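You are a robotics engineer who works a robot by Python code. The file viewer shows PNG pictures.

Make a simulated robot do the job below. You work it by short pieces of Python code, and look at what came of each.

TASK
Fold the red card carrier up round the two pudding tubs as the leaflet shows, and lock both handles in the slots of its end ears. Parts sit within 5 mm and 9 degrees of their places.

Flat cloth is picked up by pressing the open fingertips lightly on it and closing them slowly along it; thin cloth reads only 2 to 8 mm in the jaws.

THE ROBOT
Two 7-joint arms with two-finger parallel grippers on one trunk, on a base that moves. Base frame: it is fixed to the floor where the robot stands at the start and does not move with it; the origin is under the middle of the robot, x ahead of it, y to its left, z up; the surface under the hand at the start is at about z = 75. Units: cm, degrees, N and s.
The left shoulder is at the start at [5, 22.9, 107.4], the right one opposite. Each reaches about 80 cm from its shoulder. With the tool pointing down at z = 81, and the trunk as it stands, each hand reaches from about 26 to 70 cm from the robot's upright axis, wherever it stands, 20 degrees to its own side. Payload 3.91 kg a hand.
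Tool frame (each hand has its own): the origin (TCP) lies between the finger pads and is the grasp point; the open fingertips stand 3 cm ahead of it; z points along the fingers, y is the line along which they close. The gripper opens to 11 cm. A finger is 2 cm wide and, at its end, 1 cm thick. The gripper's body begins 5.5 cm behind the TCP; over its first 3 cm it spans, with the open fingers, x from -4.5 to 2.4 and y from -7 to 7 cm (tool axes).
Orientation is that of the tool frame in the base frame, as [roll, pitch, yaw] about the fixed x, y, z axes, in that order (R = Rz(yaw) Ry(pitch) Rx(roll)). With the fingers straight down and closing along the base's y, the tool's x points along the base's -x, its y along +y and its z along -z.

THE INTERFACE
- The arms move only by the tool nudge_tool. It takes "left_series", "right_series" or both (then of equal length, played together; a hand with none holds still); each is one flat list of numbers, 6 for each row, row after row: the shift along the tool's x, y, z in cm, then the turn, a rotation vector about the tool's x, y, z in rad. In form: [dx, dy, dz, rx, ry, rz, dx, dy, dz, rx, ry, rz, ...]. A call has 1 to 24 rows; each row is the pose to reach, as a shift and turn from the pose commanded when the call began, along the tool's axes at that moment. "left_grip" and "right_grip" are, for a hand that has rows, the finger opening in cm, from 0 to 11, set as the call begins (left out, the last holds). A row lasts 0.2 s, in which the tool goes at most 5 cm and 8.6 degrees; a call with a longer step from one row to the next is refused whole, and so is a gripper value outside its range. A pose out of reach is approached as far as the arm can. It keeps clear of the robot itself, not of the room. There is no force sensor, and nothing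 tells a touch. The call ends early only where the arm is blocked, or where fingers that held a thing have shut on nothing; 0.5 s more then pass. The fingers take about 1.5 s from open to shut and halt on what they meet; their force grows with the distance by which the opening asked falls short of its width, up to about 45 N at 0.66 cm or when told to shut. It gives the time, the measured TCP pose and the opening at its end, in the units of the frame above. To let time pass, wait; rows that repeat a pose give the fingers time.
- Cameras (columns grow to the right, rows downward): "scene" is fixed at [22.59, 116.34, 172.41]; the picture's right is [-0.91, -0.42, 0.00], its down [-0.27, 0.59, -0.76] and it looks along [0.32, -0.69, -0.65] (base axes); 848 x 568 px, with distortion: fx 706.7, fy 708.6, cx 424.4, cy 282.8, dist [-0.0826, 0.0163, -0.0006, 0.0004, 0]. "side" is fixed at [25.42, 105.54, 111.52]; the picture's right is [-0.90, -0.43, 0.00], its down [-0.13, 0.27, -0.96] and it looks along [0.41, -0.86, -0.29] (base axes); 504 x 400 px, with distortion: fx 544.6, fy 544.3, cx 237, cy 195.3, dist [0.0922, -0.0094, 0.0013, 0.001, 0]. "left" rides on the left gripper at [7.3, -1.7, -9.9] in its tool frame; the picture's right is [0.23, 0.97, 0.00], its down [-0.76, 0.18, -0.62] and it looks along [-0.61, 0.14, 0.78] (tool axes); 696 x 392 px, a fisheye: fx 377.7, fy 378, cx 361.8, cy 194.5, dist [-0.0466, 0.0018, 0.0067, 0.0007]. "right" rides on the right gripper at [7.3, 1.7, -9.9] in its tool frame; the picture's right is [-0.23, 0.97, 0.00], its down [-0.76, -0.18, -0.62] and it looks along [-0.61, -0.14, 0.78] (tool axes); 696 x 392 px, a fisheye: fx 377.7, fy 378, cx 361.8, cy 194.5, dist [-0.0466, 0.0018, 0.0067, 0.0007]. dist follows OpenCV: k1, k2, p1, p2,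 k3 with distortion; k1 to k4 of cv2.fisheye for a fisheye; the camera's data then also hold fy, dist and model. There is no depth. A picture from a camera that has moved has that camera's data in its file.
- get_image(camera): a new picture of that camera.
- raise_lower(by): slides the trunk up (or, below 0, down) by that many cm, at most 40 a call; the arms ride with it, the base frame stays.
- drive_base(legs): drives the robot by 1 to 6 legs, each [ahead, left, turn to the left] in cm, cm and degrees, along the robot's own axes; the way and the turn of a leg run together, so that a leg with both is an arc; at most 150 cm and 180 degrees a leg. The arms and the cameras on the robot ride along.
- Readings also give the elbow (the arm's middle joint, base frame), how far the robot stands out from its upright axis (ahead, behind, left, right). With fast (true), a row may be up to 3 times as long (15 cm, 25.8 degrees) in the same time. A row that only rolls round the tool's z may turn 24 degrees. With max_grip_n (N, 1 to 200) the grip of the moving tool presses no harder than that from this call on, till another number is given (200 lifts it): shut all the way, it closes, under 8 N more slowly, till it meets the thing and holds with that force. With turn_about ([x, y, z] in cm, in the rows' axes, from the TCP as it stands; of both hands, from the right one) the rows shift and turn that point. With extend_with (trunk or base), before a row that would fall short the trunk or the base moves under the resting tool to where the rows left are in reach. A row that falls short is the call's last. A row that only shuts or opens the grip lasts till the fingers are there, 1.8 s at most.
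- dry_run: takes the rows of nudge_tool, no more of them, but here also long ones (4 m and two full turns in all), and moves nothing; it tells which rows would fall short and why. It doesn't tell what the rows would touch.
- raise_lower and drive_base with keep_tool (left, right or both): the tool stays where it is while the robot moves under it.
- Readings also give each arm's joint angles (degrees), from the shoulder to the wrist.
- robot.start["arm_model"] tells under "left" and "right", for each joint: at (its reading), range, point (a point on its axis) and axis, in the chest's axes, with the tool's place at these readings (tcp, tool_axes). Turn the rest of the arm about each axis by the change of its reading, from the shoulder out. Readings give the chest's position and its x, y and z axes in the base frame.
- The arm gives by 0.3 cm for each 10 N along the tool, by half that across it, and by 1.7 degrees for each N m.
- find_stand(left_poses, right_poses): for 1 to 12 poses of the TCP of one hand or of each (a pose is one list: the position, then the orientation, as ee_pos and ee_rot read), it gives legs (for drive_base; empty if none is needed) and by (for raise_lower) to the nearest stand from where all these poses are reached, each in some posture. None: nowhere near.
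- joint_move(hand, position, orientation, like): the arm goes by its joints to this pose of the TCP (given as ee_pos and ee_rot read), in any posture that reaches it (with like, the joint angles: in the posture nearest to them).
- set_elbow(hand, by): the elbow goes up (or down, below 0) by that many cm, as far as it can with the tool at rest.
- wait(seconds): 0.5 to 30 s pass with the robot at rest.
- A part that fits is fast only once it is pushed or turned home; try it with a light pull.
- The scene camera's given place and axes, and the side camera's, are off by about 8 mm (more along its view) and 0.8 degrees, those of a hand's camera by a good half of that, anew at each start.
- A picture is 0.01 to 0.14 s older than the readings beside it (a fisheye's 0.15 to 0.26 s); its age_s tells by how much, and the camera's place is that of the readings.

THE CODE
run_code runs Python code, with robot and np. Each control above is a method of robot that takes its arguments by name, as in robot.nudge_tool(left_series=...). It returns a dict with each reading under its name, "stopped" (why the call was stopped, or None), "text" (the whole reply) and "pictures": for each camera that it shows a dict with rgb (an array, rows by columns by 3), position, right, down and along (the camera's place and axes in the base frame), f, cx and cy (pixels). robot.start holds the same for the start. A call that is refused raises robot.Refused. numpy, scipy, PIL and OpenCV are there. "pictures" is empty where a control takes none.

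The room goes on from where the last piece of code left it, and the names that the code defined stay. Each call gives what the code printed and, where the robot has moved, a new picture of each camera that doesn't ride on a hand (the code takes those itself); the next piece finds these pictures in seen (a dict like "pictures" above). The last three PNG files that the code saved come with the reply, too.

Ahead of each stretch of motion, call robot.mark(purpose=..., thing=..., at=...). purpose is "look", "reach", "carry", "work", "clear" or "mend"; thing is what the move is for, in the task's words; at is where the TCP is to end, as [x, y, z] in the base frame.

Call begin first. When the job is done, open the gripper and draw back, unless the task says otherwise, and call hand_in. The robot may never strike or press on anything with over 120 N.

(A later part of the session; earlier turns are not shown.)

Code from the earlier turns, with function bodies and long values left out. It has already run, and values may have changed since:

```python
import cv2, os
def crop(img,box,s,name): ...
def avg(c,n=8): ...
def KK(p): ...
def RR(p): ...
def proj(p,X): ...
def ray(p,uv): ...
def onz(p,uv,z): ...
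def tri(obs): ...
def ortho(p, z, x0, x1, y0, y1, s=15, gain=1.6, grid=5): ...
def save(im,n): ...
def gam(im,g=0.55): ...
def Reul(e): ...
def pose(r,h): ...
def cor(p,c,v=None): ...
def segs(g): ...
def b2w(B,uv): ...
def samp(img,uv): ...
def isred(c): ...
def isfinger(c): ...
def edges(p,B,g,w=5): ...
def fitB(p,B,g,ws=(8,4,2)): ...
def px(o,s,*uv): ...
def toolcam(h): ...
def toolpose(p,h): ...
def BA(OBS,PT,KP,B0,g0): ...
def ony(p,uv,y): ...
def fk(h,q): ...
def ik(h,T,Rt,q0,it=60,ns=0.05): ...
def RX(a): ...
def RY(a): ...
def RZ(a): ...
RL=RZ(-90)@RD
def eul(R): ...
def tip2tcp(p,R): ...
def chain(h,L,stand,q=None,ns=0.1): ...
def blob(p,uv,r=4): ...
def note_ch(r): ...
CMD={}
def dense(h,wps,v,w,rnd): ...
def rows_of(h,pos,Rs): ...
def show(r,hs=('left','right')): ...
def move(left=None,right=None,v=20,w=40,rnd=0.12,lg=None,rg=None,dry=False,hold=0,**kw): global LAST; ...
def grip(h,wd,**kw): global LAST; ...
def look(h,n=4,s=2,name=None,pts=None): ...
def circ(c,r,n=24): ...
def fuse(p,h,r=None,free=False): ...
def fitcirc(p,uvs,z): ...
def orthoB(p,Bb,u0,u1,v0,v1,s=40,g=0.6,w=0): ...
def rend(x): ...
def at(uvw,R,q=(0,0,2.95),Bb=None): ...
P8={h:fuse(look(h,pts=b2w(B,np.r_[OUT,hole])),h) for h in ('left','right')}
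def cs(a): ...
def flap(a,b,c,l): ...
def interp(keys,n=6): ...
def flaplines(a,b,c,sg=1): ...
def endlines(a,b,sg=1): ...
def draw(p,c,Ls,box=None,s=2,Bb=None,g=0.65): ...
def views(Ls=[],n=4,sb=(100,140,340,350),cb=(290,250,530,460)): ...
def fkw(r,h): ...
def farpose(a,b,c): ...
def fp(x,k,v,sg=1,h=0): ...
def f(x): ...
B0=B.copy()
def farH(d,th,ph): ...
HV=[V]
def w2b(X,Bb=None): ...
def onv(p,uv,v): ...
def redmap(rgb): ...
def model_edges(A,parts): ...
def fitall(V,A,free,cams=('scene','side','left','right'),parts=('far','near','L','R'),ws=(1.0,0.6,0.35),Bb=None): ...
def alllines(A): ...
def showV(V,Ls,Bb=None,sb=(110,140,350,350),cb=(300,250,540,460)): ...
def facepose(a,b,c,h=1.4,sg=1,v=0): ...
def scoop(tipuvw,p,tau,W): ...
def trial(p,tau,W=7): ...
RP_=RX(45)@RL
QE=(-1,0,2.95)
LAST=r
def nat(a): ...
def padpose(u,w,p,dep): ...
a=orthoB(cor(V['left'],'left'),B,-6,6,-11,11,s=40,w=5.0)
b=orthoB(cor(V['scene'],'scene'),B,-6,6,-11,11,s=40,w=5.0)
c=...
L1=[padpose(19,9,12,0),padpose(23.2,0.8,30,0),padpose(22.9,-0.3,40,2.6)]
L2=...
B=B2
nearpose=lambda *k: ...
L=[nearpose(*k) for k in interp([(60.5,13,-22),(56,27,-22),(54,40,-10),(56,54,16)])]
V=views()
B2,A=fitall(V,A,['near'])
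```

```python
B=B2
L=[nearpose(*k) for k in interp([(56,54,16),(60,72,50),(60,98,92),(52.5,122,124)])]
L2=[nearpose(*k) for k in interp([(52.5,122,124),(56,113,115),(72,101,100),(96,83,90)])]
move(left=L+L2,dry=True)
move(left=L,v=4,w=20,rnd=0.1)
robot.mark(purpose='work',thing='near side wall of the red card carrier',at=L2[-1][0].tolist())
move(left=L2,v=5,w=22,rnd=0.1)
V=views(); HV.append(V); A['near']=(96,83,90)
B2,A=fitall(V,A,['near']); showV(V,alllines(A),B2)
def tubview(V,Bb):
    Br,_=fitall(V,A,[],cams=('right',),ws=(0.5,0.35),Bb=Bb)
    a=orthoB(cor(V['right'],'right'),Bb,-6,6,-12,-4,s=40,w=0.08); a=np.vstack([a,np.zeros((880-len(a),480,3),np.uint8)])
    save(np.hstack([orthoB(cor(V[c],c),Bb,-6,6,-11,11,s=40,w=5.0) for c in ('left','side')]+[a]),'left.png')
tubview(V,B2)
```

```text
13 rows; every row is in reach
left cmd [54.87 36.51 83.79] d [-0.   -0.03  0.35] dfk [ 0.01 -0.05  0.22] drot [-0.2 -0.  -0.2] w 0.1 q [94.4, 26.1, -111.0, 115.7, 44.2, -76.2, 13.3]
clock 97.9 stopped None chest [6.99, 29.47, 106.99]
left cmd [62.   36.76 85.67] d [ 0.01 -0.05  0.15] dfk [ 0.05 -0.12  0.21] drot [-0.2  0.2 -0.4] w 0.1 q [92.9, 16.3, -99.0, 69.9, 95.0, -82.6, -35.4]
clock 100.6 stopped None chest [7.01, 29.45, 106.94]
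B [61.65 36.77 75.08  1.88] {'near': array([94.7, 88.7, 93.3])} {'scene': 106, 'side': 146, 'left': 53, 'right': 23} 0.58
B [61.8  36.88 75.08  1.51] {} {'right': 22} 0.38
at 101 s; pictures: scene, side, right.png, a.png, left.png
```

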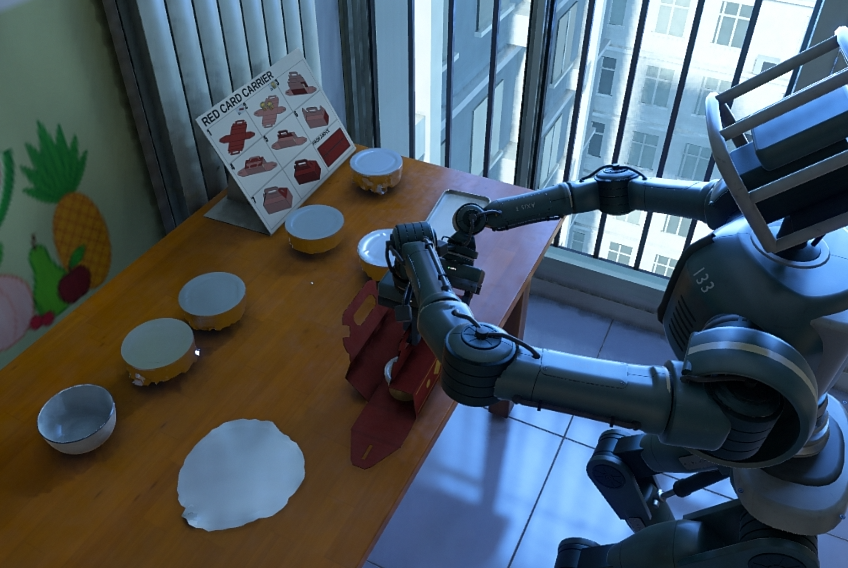

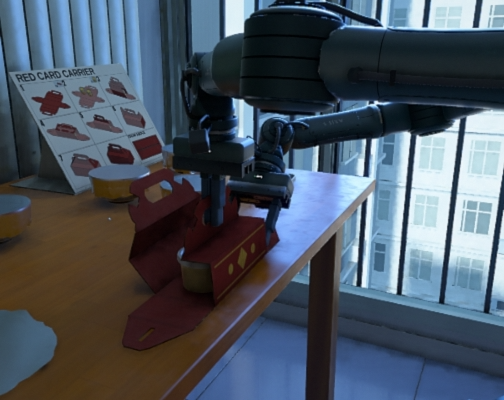

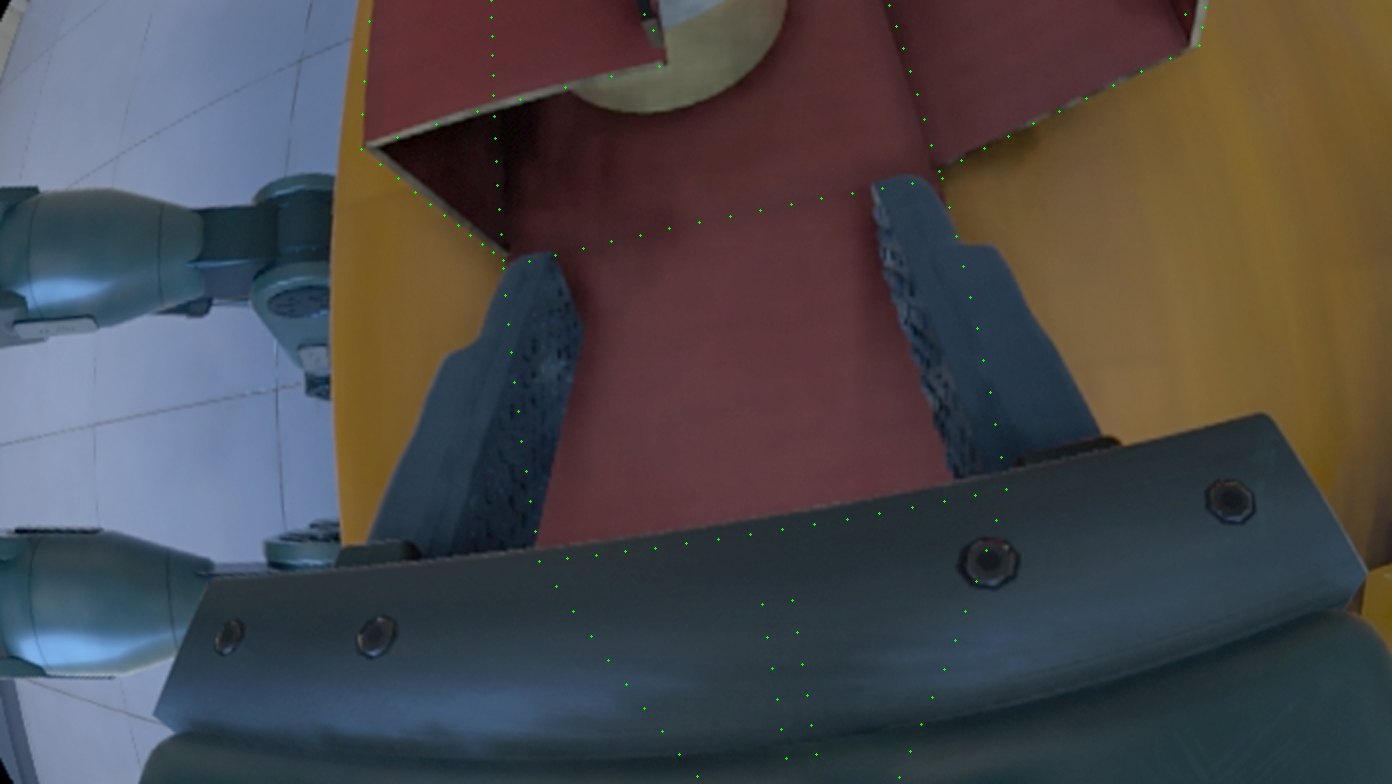

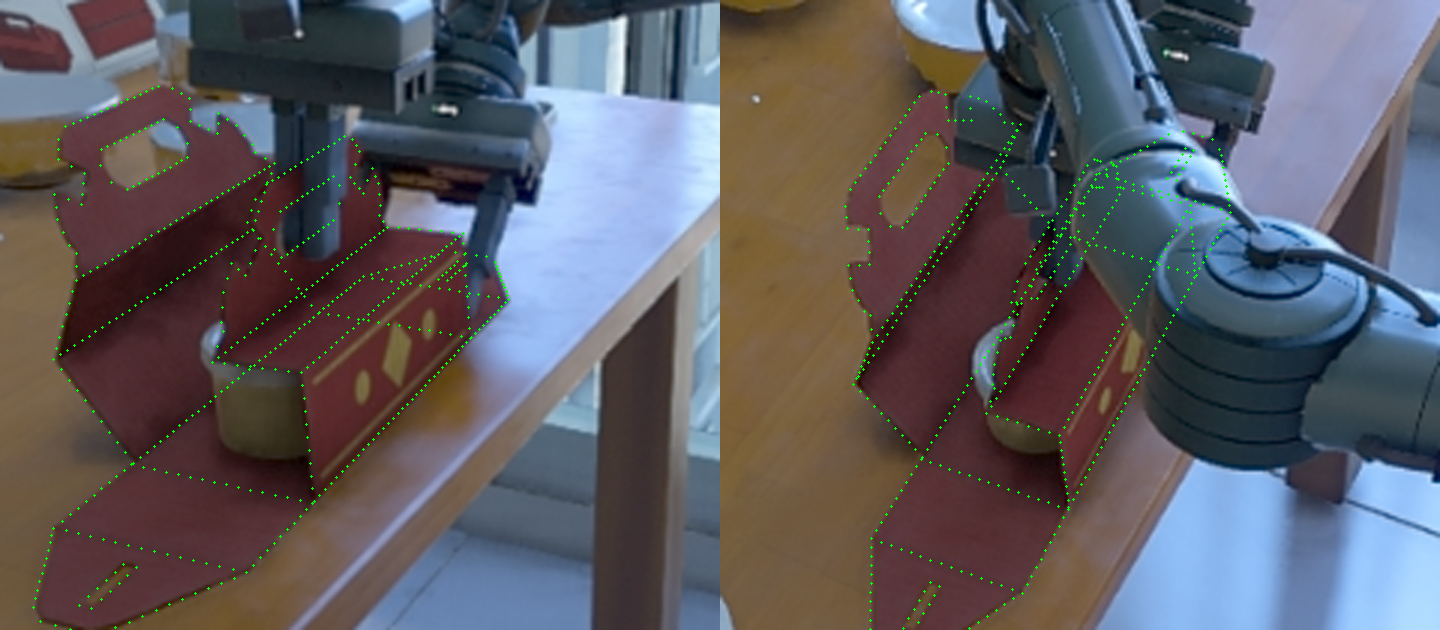

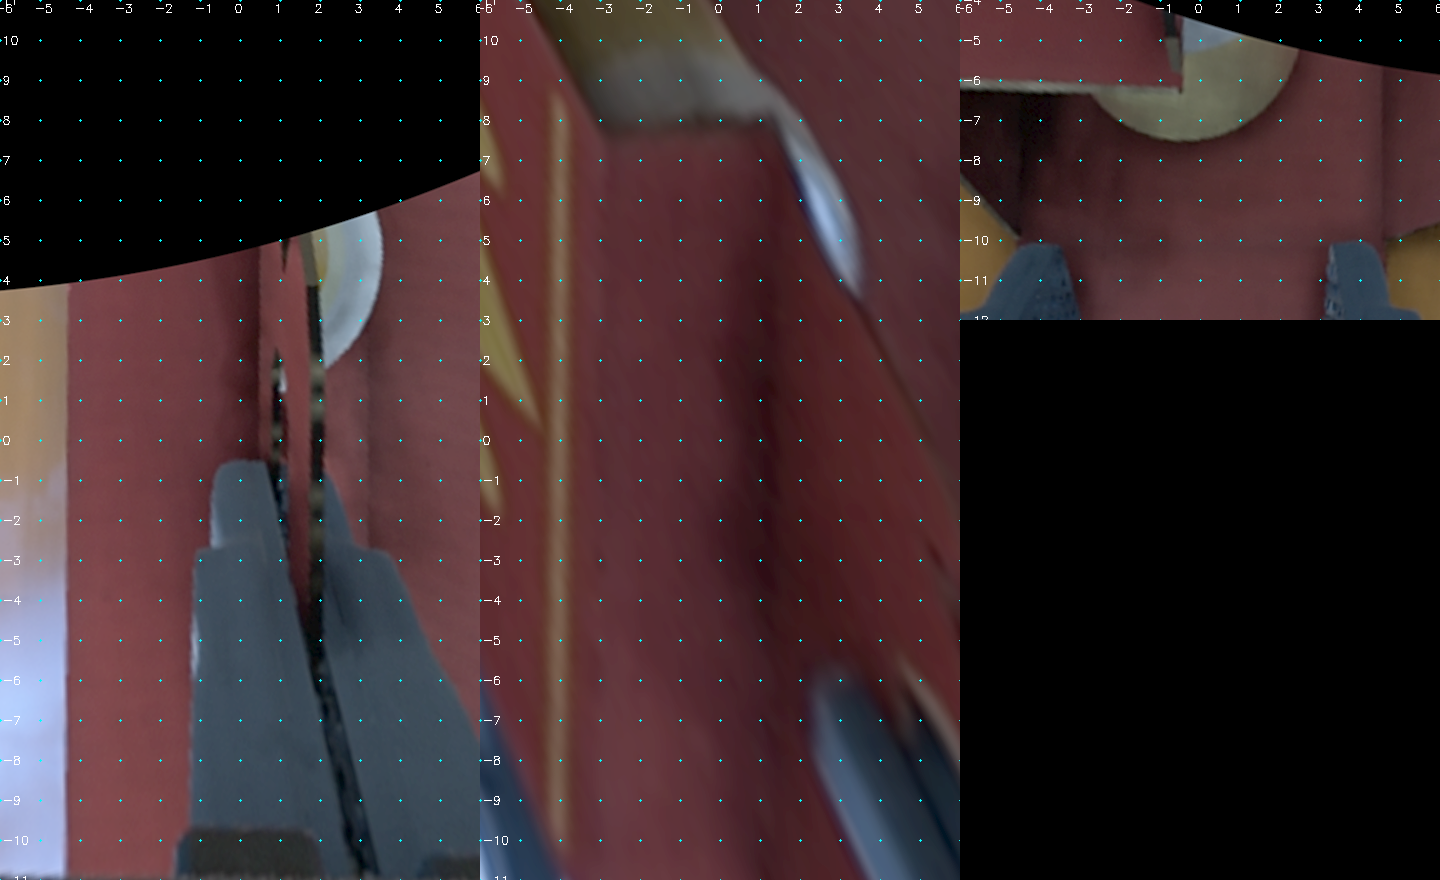

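```python
B=np.array([61.68,36.78,75.08,1.85])
move(left=[nearpose(99.6,79.5,88)],v=1,w=6,rnd=0.08)
V=views(); HV.append(V); A['near']=(99,84,92)
B2,A=fitall(V,A,['near']); tubview(V,B2); os.replace('left.png','b.png')
```

```text
left cmd [62.6  36.81 85.61] d [-0.04 -0.16  0.14] dfk [ 0.02 -0.12  0.2 ] drot [-0.2  0.1 -0.2] w 0.1 q [92.3, 14.7, -98.5, 65.6, 96.4, -84.3, -38.2]
clock 101.8 stopped None chest [7.0, 29.46, 106.94]
B [61.65 36.78 75.08  1.77] {'near': array([98.3, 84.2, 90.4])} {'scene': 100, 'side': 153, 'left': 57, 'right': 23} 0.65
B [61.82 36.87 75.08  1.57] {} {'right': 22} 0.47
at 102 s; pictures: scene, side, right.png, a.png, b.png
```

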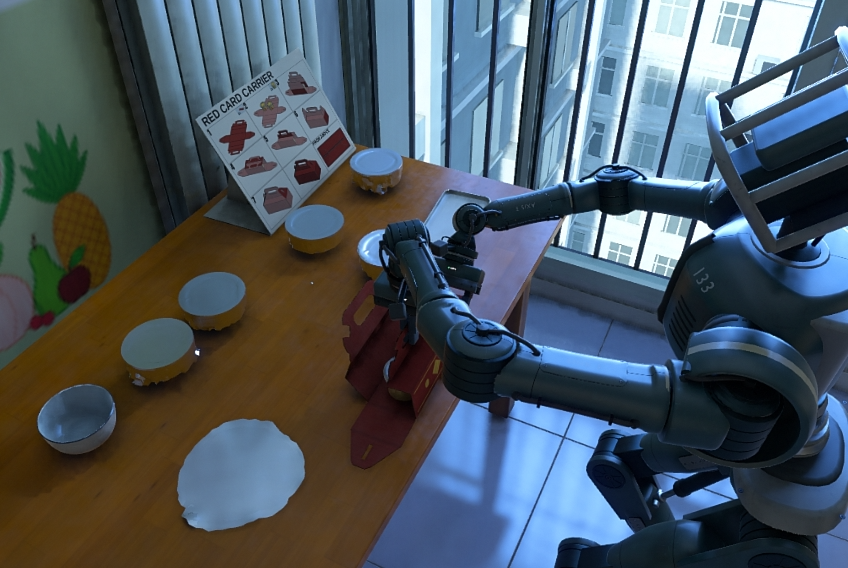

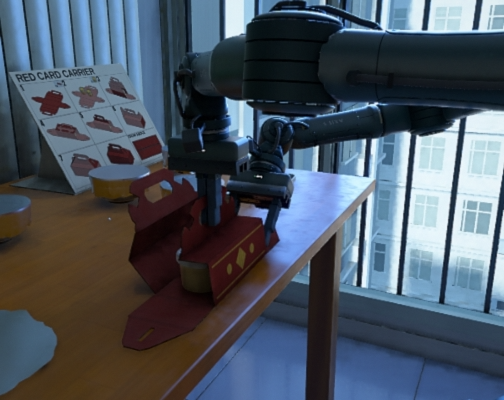

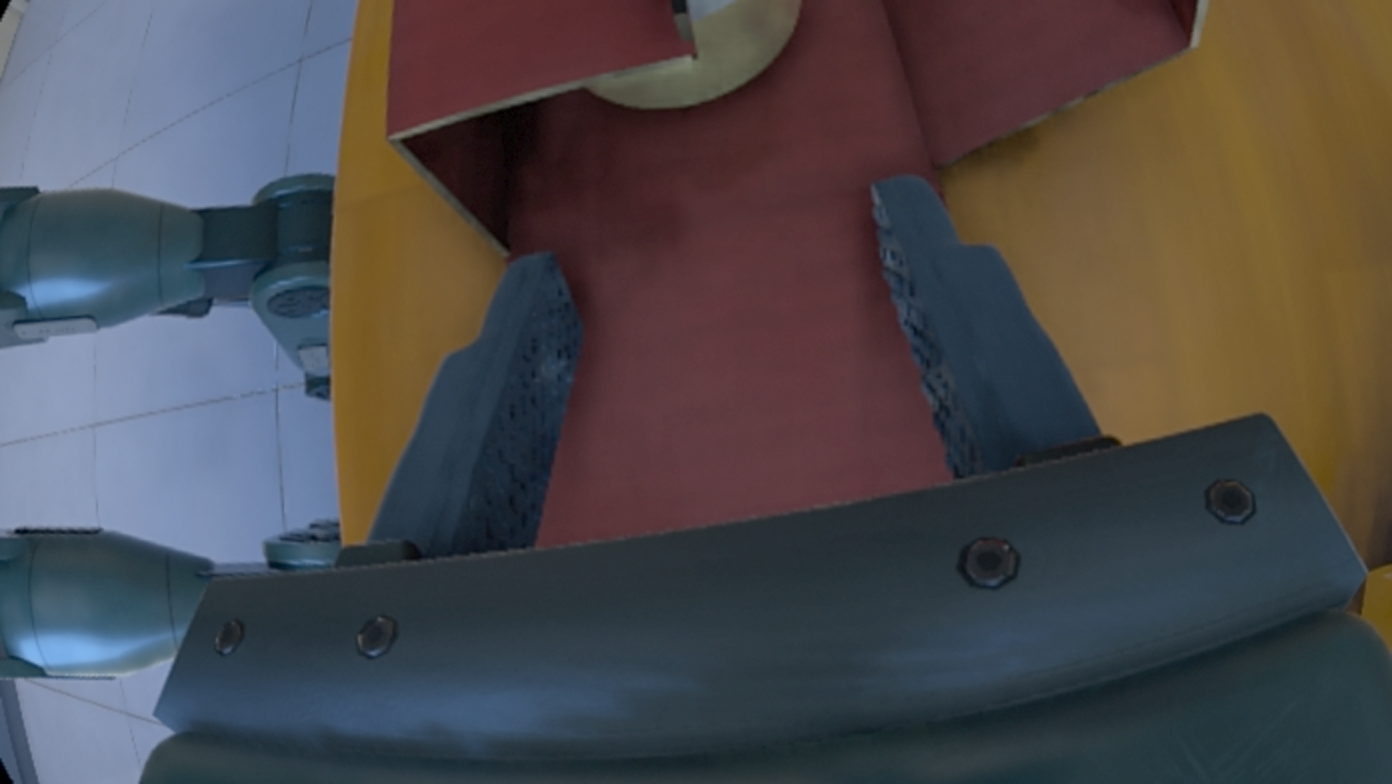

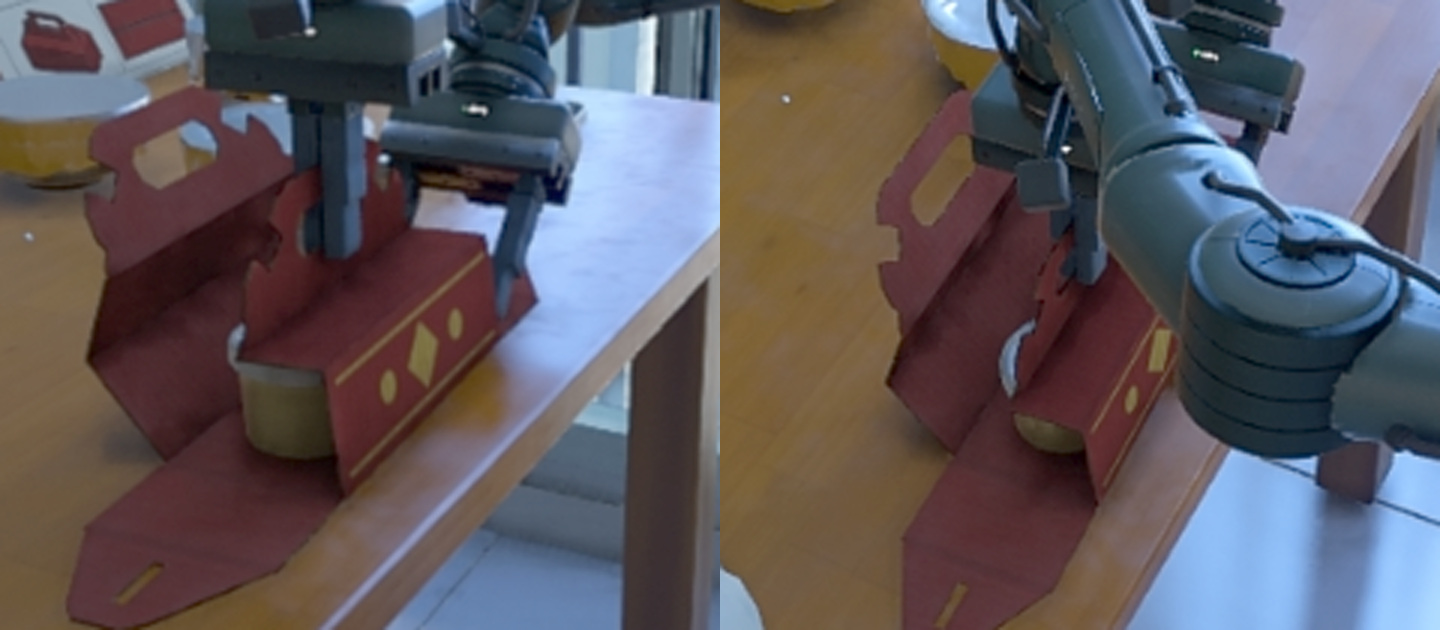

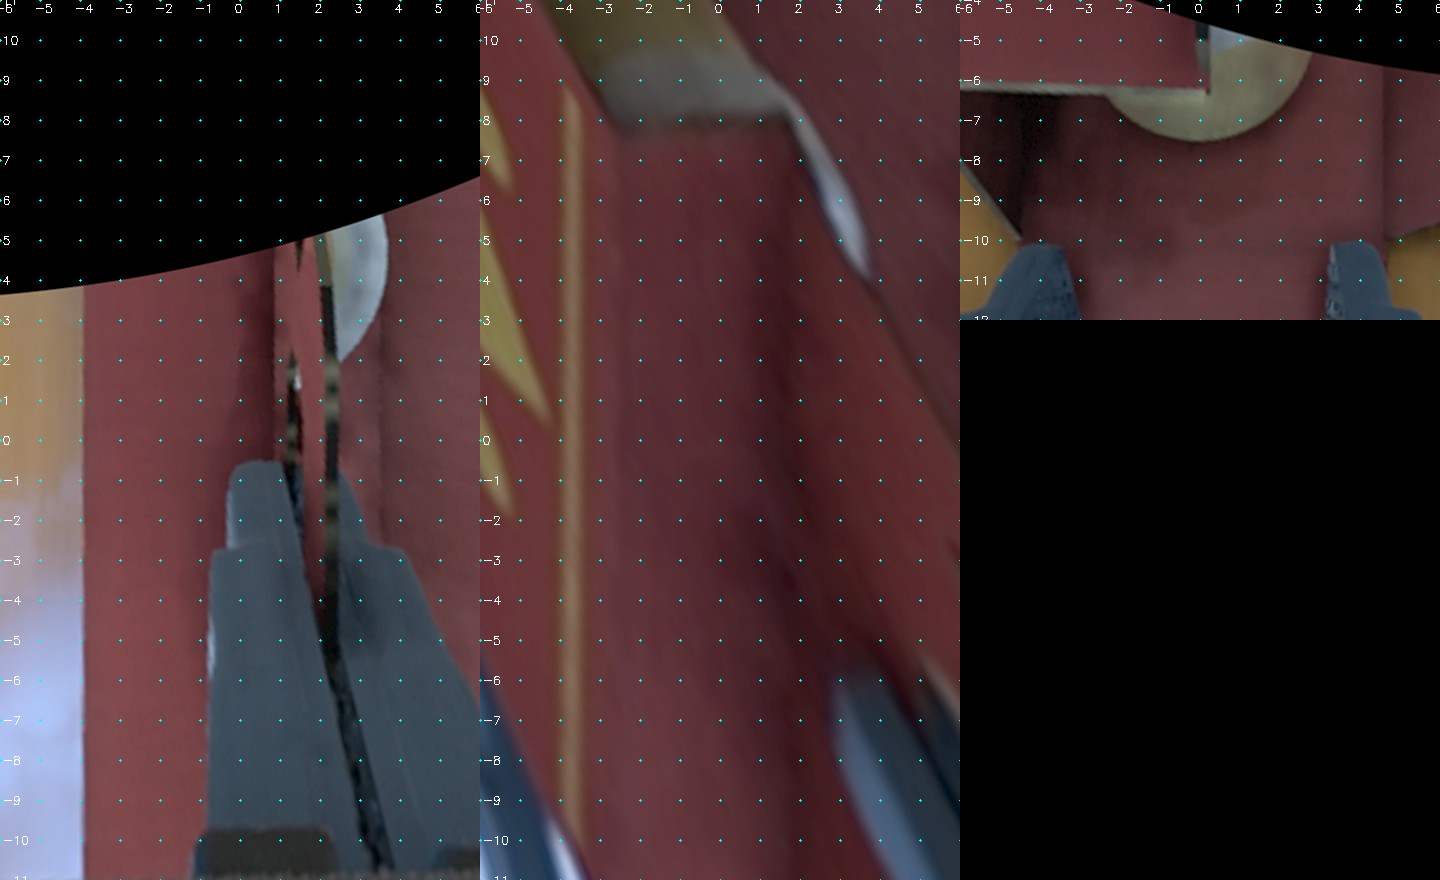

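```python
RG=RX(62)@RL
Rr=[at([0,-12.6,2.5],RP_,QE),at([1.5,-13.3,7],RX(55)@RL,QE),at([5.05,-12.5,9.6],RG),at([5.05,-10.5,9.7],RG),at([5.05,-5,9.6],RG)]
robot.mark(purpose='reach',thing='both handles of the red card carrier',at=Rr[-1][0].tolist())
move(right=Rr,left=[nearpose(96,79,86)],dry=True)
move(right=[at([0,-12.1,0.9],RP_,QE)],left=[nearpose(96,79,86)],v=3,rnd=0.03)
move(right=Rr,v=[8,10,10,7,7],w=30,rg=11)
V=views(); HV.append(V); A['near']=(95,83,88)
B2,A=fitall(V,A,['near','far']); showV(V,alllines(A),B2)
```

```text
8 rows; every row is in reach
left cmd [62.03 36.79 85.99] d [0.14 0.16 0.17] dfk [0.04 0.01 0.09] drot [-0.1  0.1 -0.2] w 0.1 q [94.2, 16.3, -100.6, 69.9, 96.6, -82.0, -35.7]
right cmd [62.12 23.31 78.77] d [ 0.11 -0.1   0.25] dfk [ 0.15 -0.08 -0.01] drot [ 0.1 -0.1 -0.1] w 5.98 q [66.0, 29.3, -75.7, 68.1, -69.0, 61.2, -67.4]
clock 102.9 stopped None chest [6.92, 29.47, 106.82]
right cmd [66.97 29.34 86.06] d [-0.06  0.02 -0.04] dfk [-0.01 -0.04 -0.03] drot [-0.1 -0.2 -0. ] w 11.01 q [68.1, 16.7, -65.9, 49.9, -57.7, 65.7, -77.4]
clock 106.1 stopped None chest [6.92, 29.47, 106.83]
B [61.57 36.89 75.08  1.65] {'near': array([96.8, 82.9, 89.9]), 'far': array([47. , 61. , 52.1])} {'scene': 104, 'side': 141, 'left': 58, 'right': 46} 0.5
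at 106 s; pictures: scene, side, left.png, right.png, a.png
```

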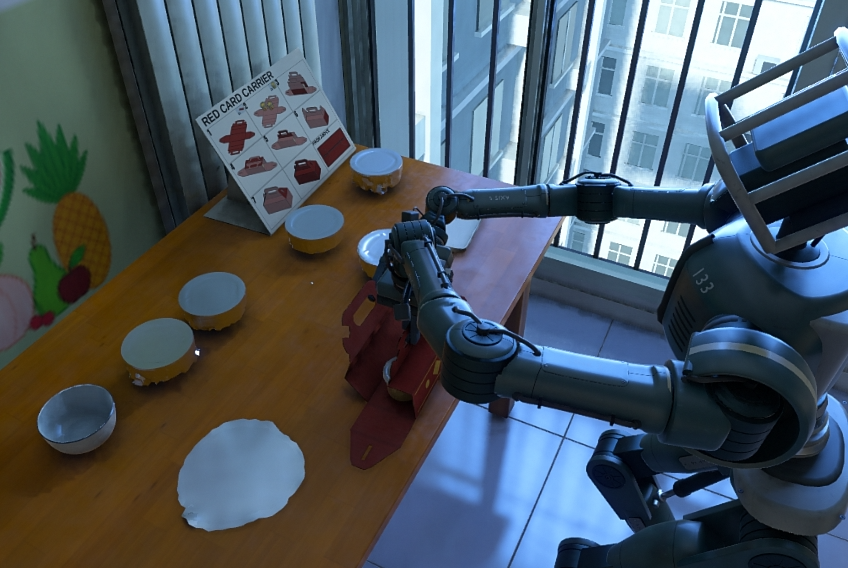

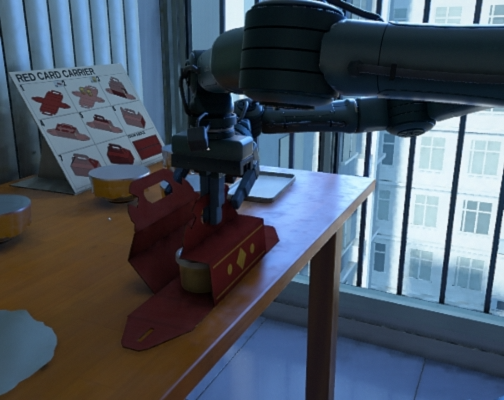

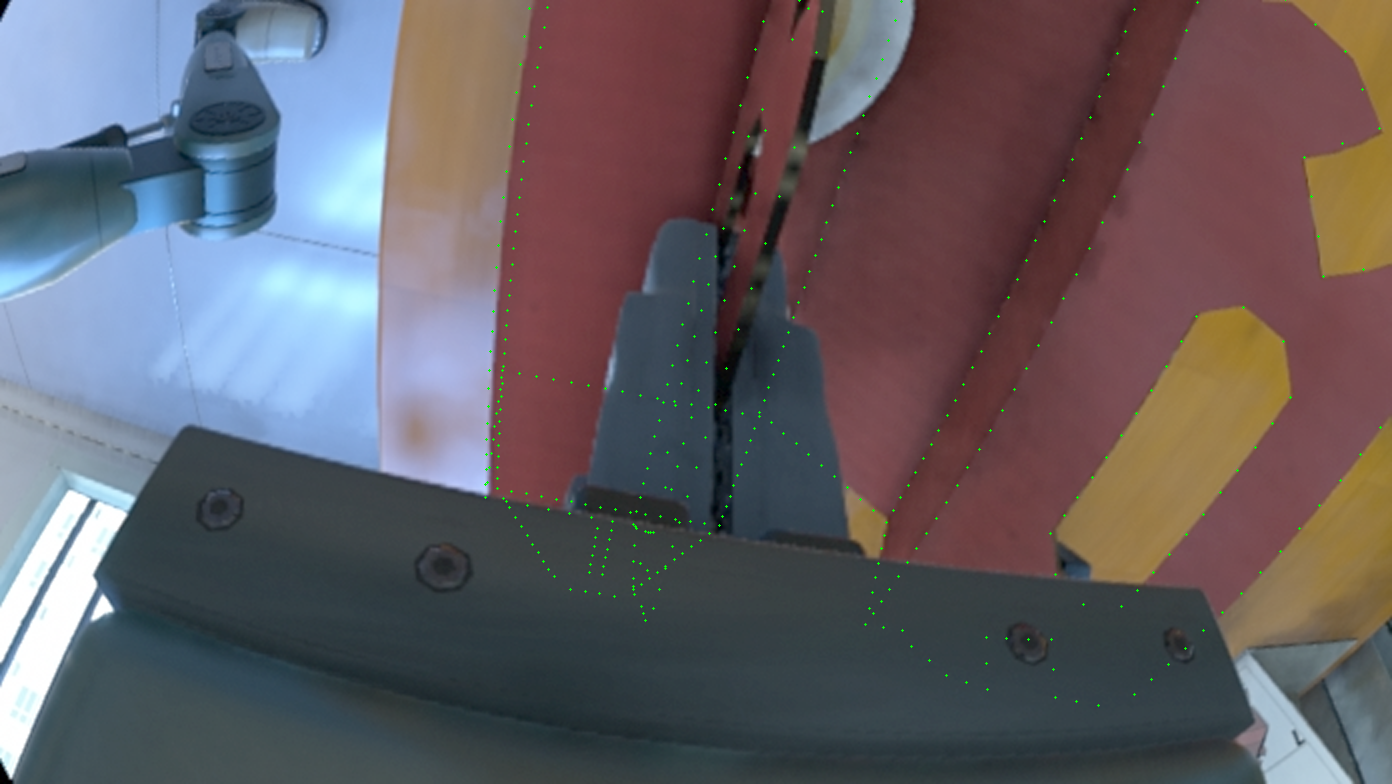

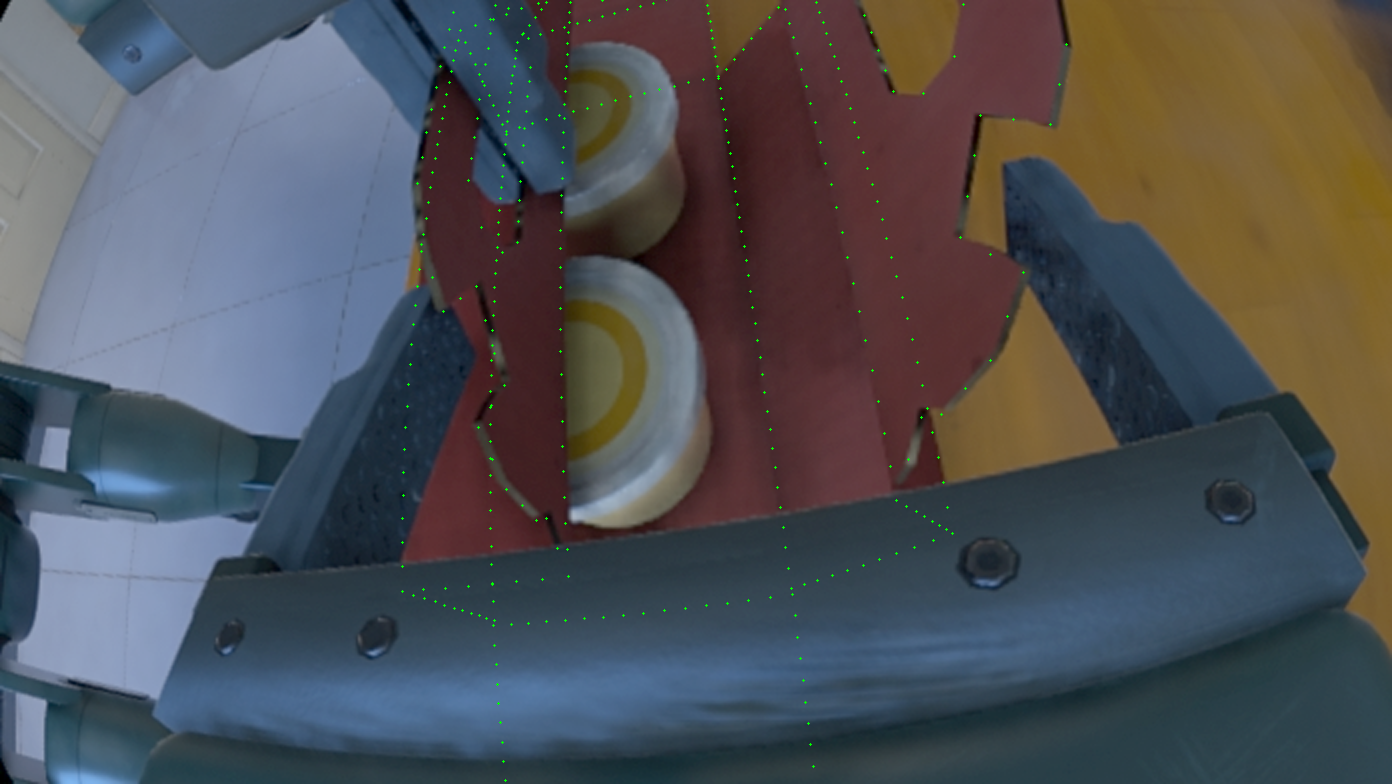

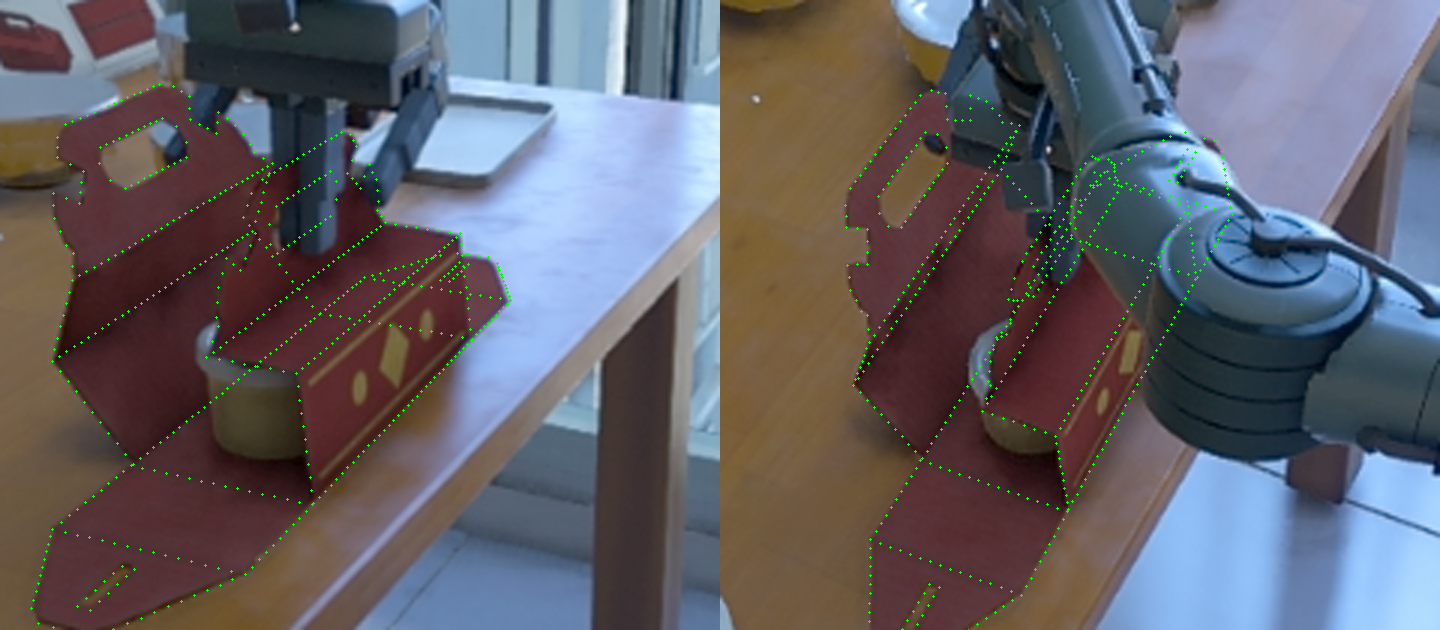

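```python
B=np.array([61.62,36.85,75.08,1.7])
robot.mark(purpose='work',thing='both handles of the red card carrier',at=at([0,-4,7.3],RG)[0].tolist())
move(right=[at([0,-5,9.6],RG)],left=[nearpose(88,76,76),nearpose(79,73,62)],v={'right':8,'left':6},rnd=0.04,rg=5.6)
V=views(); HV.append(V); A['near']=(79,75,63);A['far']=(72,71,52)
B2,A=fitall(V,A,['near','far']); showV(V,alllines(A),B2)
```

```text
left cmd [59.71 36.79 87.63] d [ 0.12 -0.07  0.17] dfk [ 0.12 -0.13  0.21] drot [-0.2 -0.  -0. ] w 0.1 q [96.0, 18.8, -99.4, 76.5, 97.4, -83.9, -31.6]
right cmd [61.85 29.25 86.06] d [ 0.08  0.09 -0.21] dfk [ 0.11  0.03 -0.01] drot [-0.1  0.1 -0.2] w 8.92 q [64.0, 26.1, -67.4, 70.7, -60.2, 57.8, -68.0]
clock 107.6 stopped None chest [6.93, 29.48, 106.83]
B [61.69 36.84 75.08  1.92] {'near': array([77.5, 79.9, 67.1]), 'far': array([69.7, 58.6, 23.2])} {'scene': 76, 'side': 113, 'left': 44, 'right': 32} 0.69
at 109 s; pictures: scene, side, left.png, right.png, a.png
```

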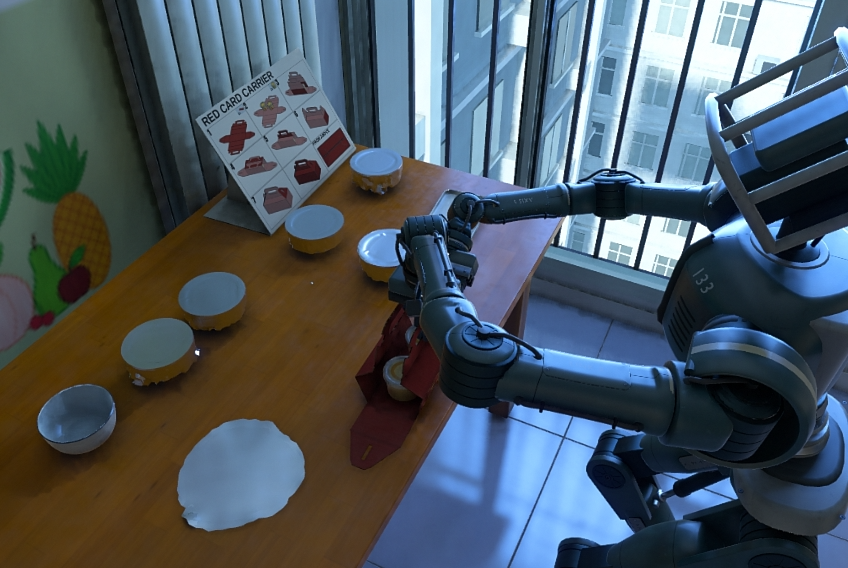

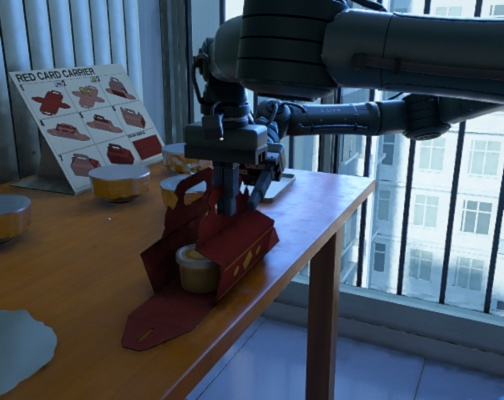

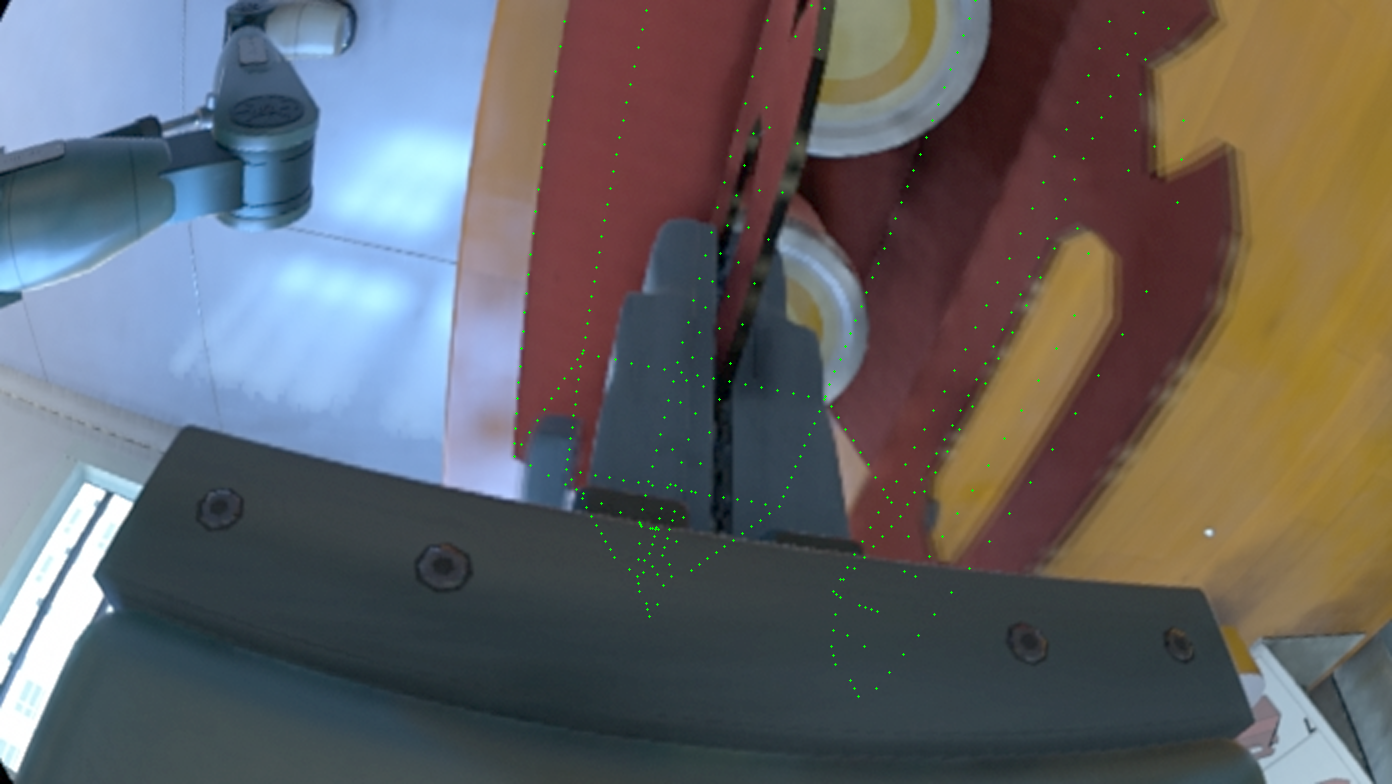

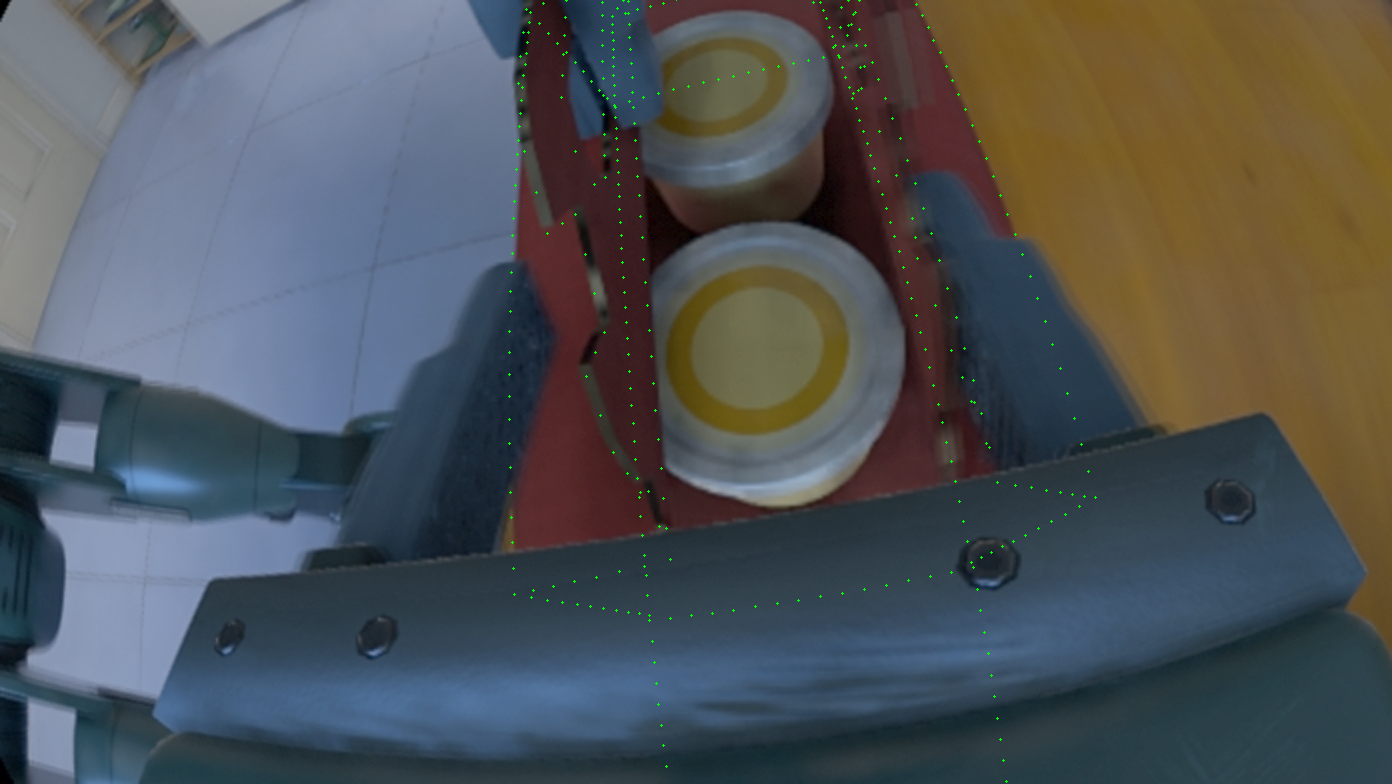

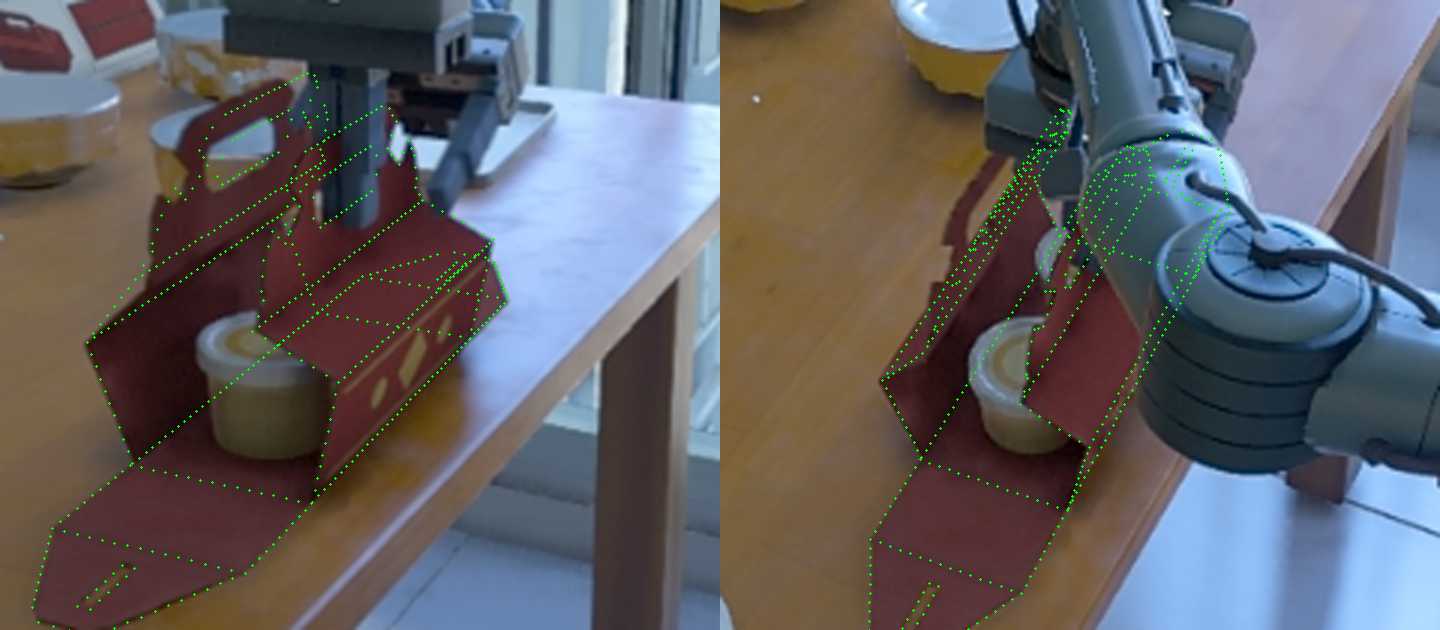

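```python
robot.mark(purpose='clear',thing='near handle of the red card carrier',at=[61.2,47,95])
grip('left',2.0); print(LAST['right_width'])
t,R=CMD['left']
move(left=[(t+[0,0,6.5],R),at([-0.5,8,17.5],RX(-15)@RL)],v=10,w=30)
V=views(); HV.append(V); A['near']=(73,74,55);A['far']=(73,72,52)
B2,A=fitall(V,A,['near','far']); showV(V,alllines(A),B2)
```

```text
left cmd [59.71 36.79 87.63] d [ 0.11 -0.08  0.15] dfk [ 0.08 -0.13  0.12] drot [-0.2  0.1 -0. ] w 1.97 q [95.9, 18.8, -99.4, 76.5, 97.4, -83.9, -31.7]
clock 110.1 stopped None chest [6.93, 29.47, 106.82]
5.41
left cmd [60.86 45.59 95.43] d [0.24 0.09 0.1 ] dfk [ 0.1  -0.06 -0.02] drot [ 0.1 -0.1  0. ] w 1.97 q [97.9, 36.6, -89.8, 79.7, 105.8, -85.4, -45.1]
clock 113.2 stopped None chest [6.94, 29.43, 106.86]
B [61.62 36.88 75.08  1.68] {'near': array([73.9, 75.4, 57.2]), 'far': array([75.7, 67.8, 49.4])} {'scene': 83, 'side': 140, 'left': 69, 'right': 51} 0.69
at 113 s; pictures: scene, side, left.png, right.png, a.png
```

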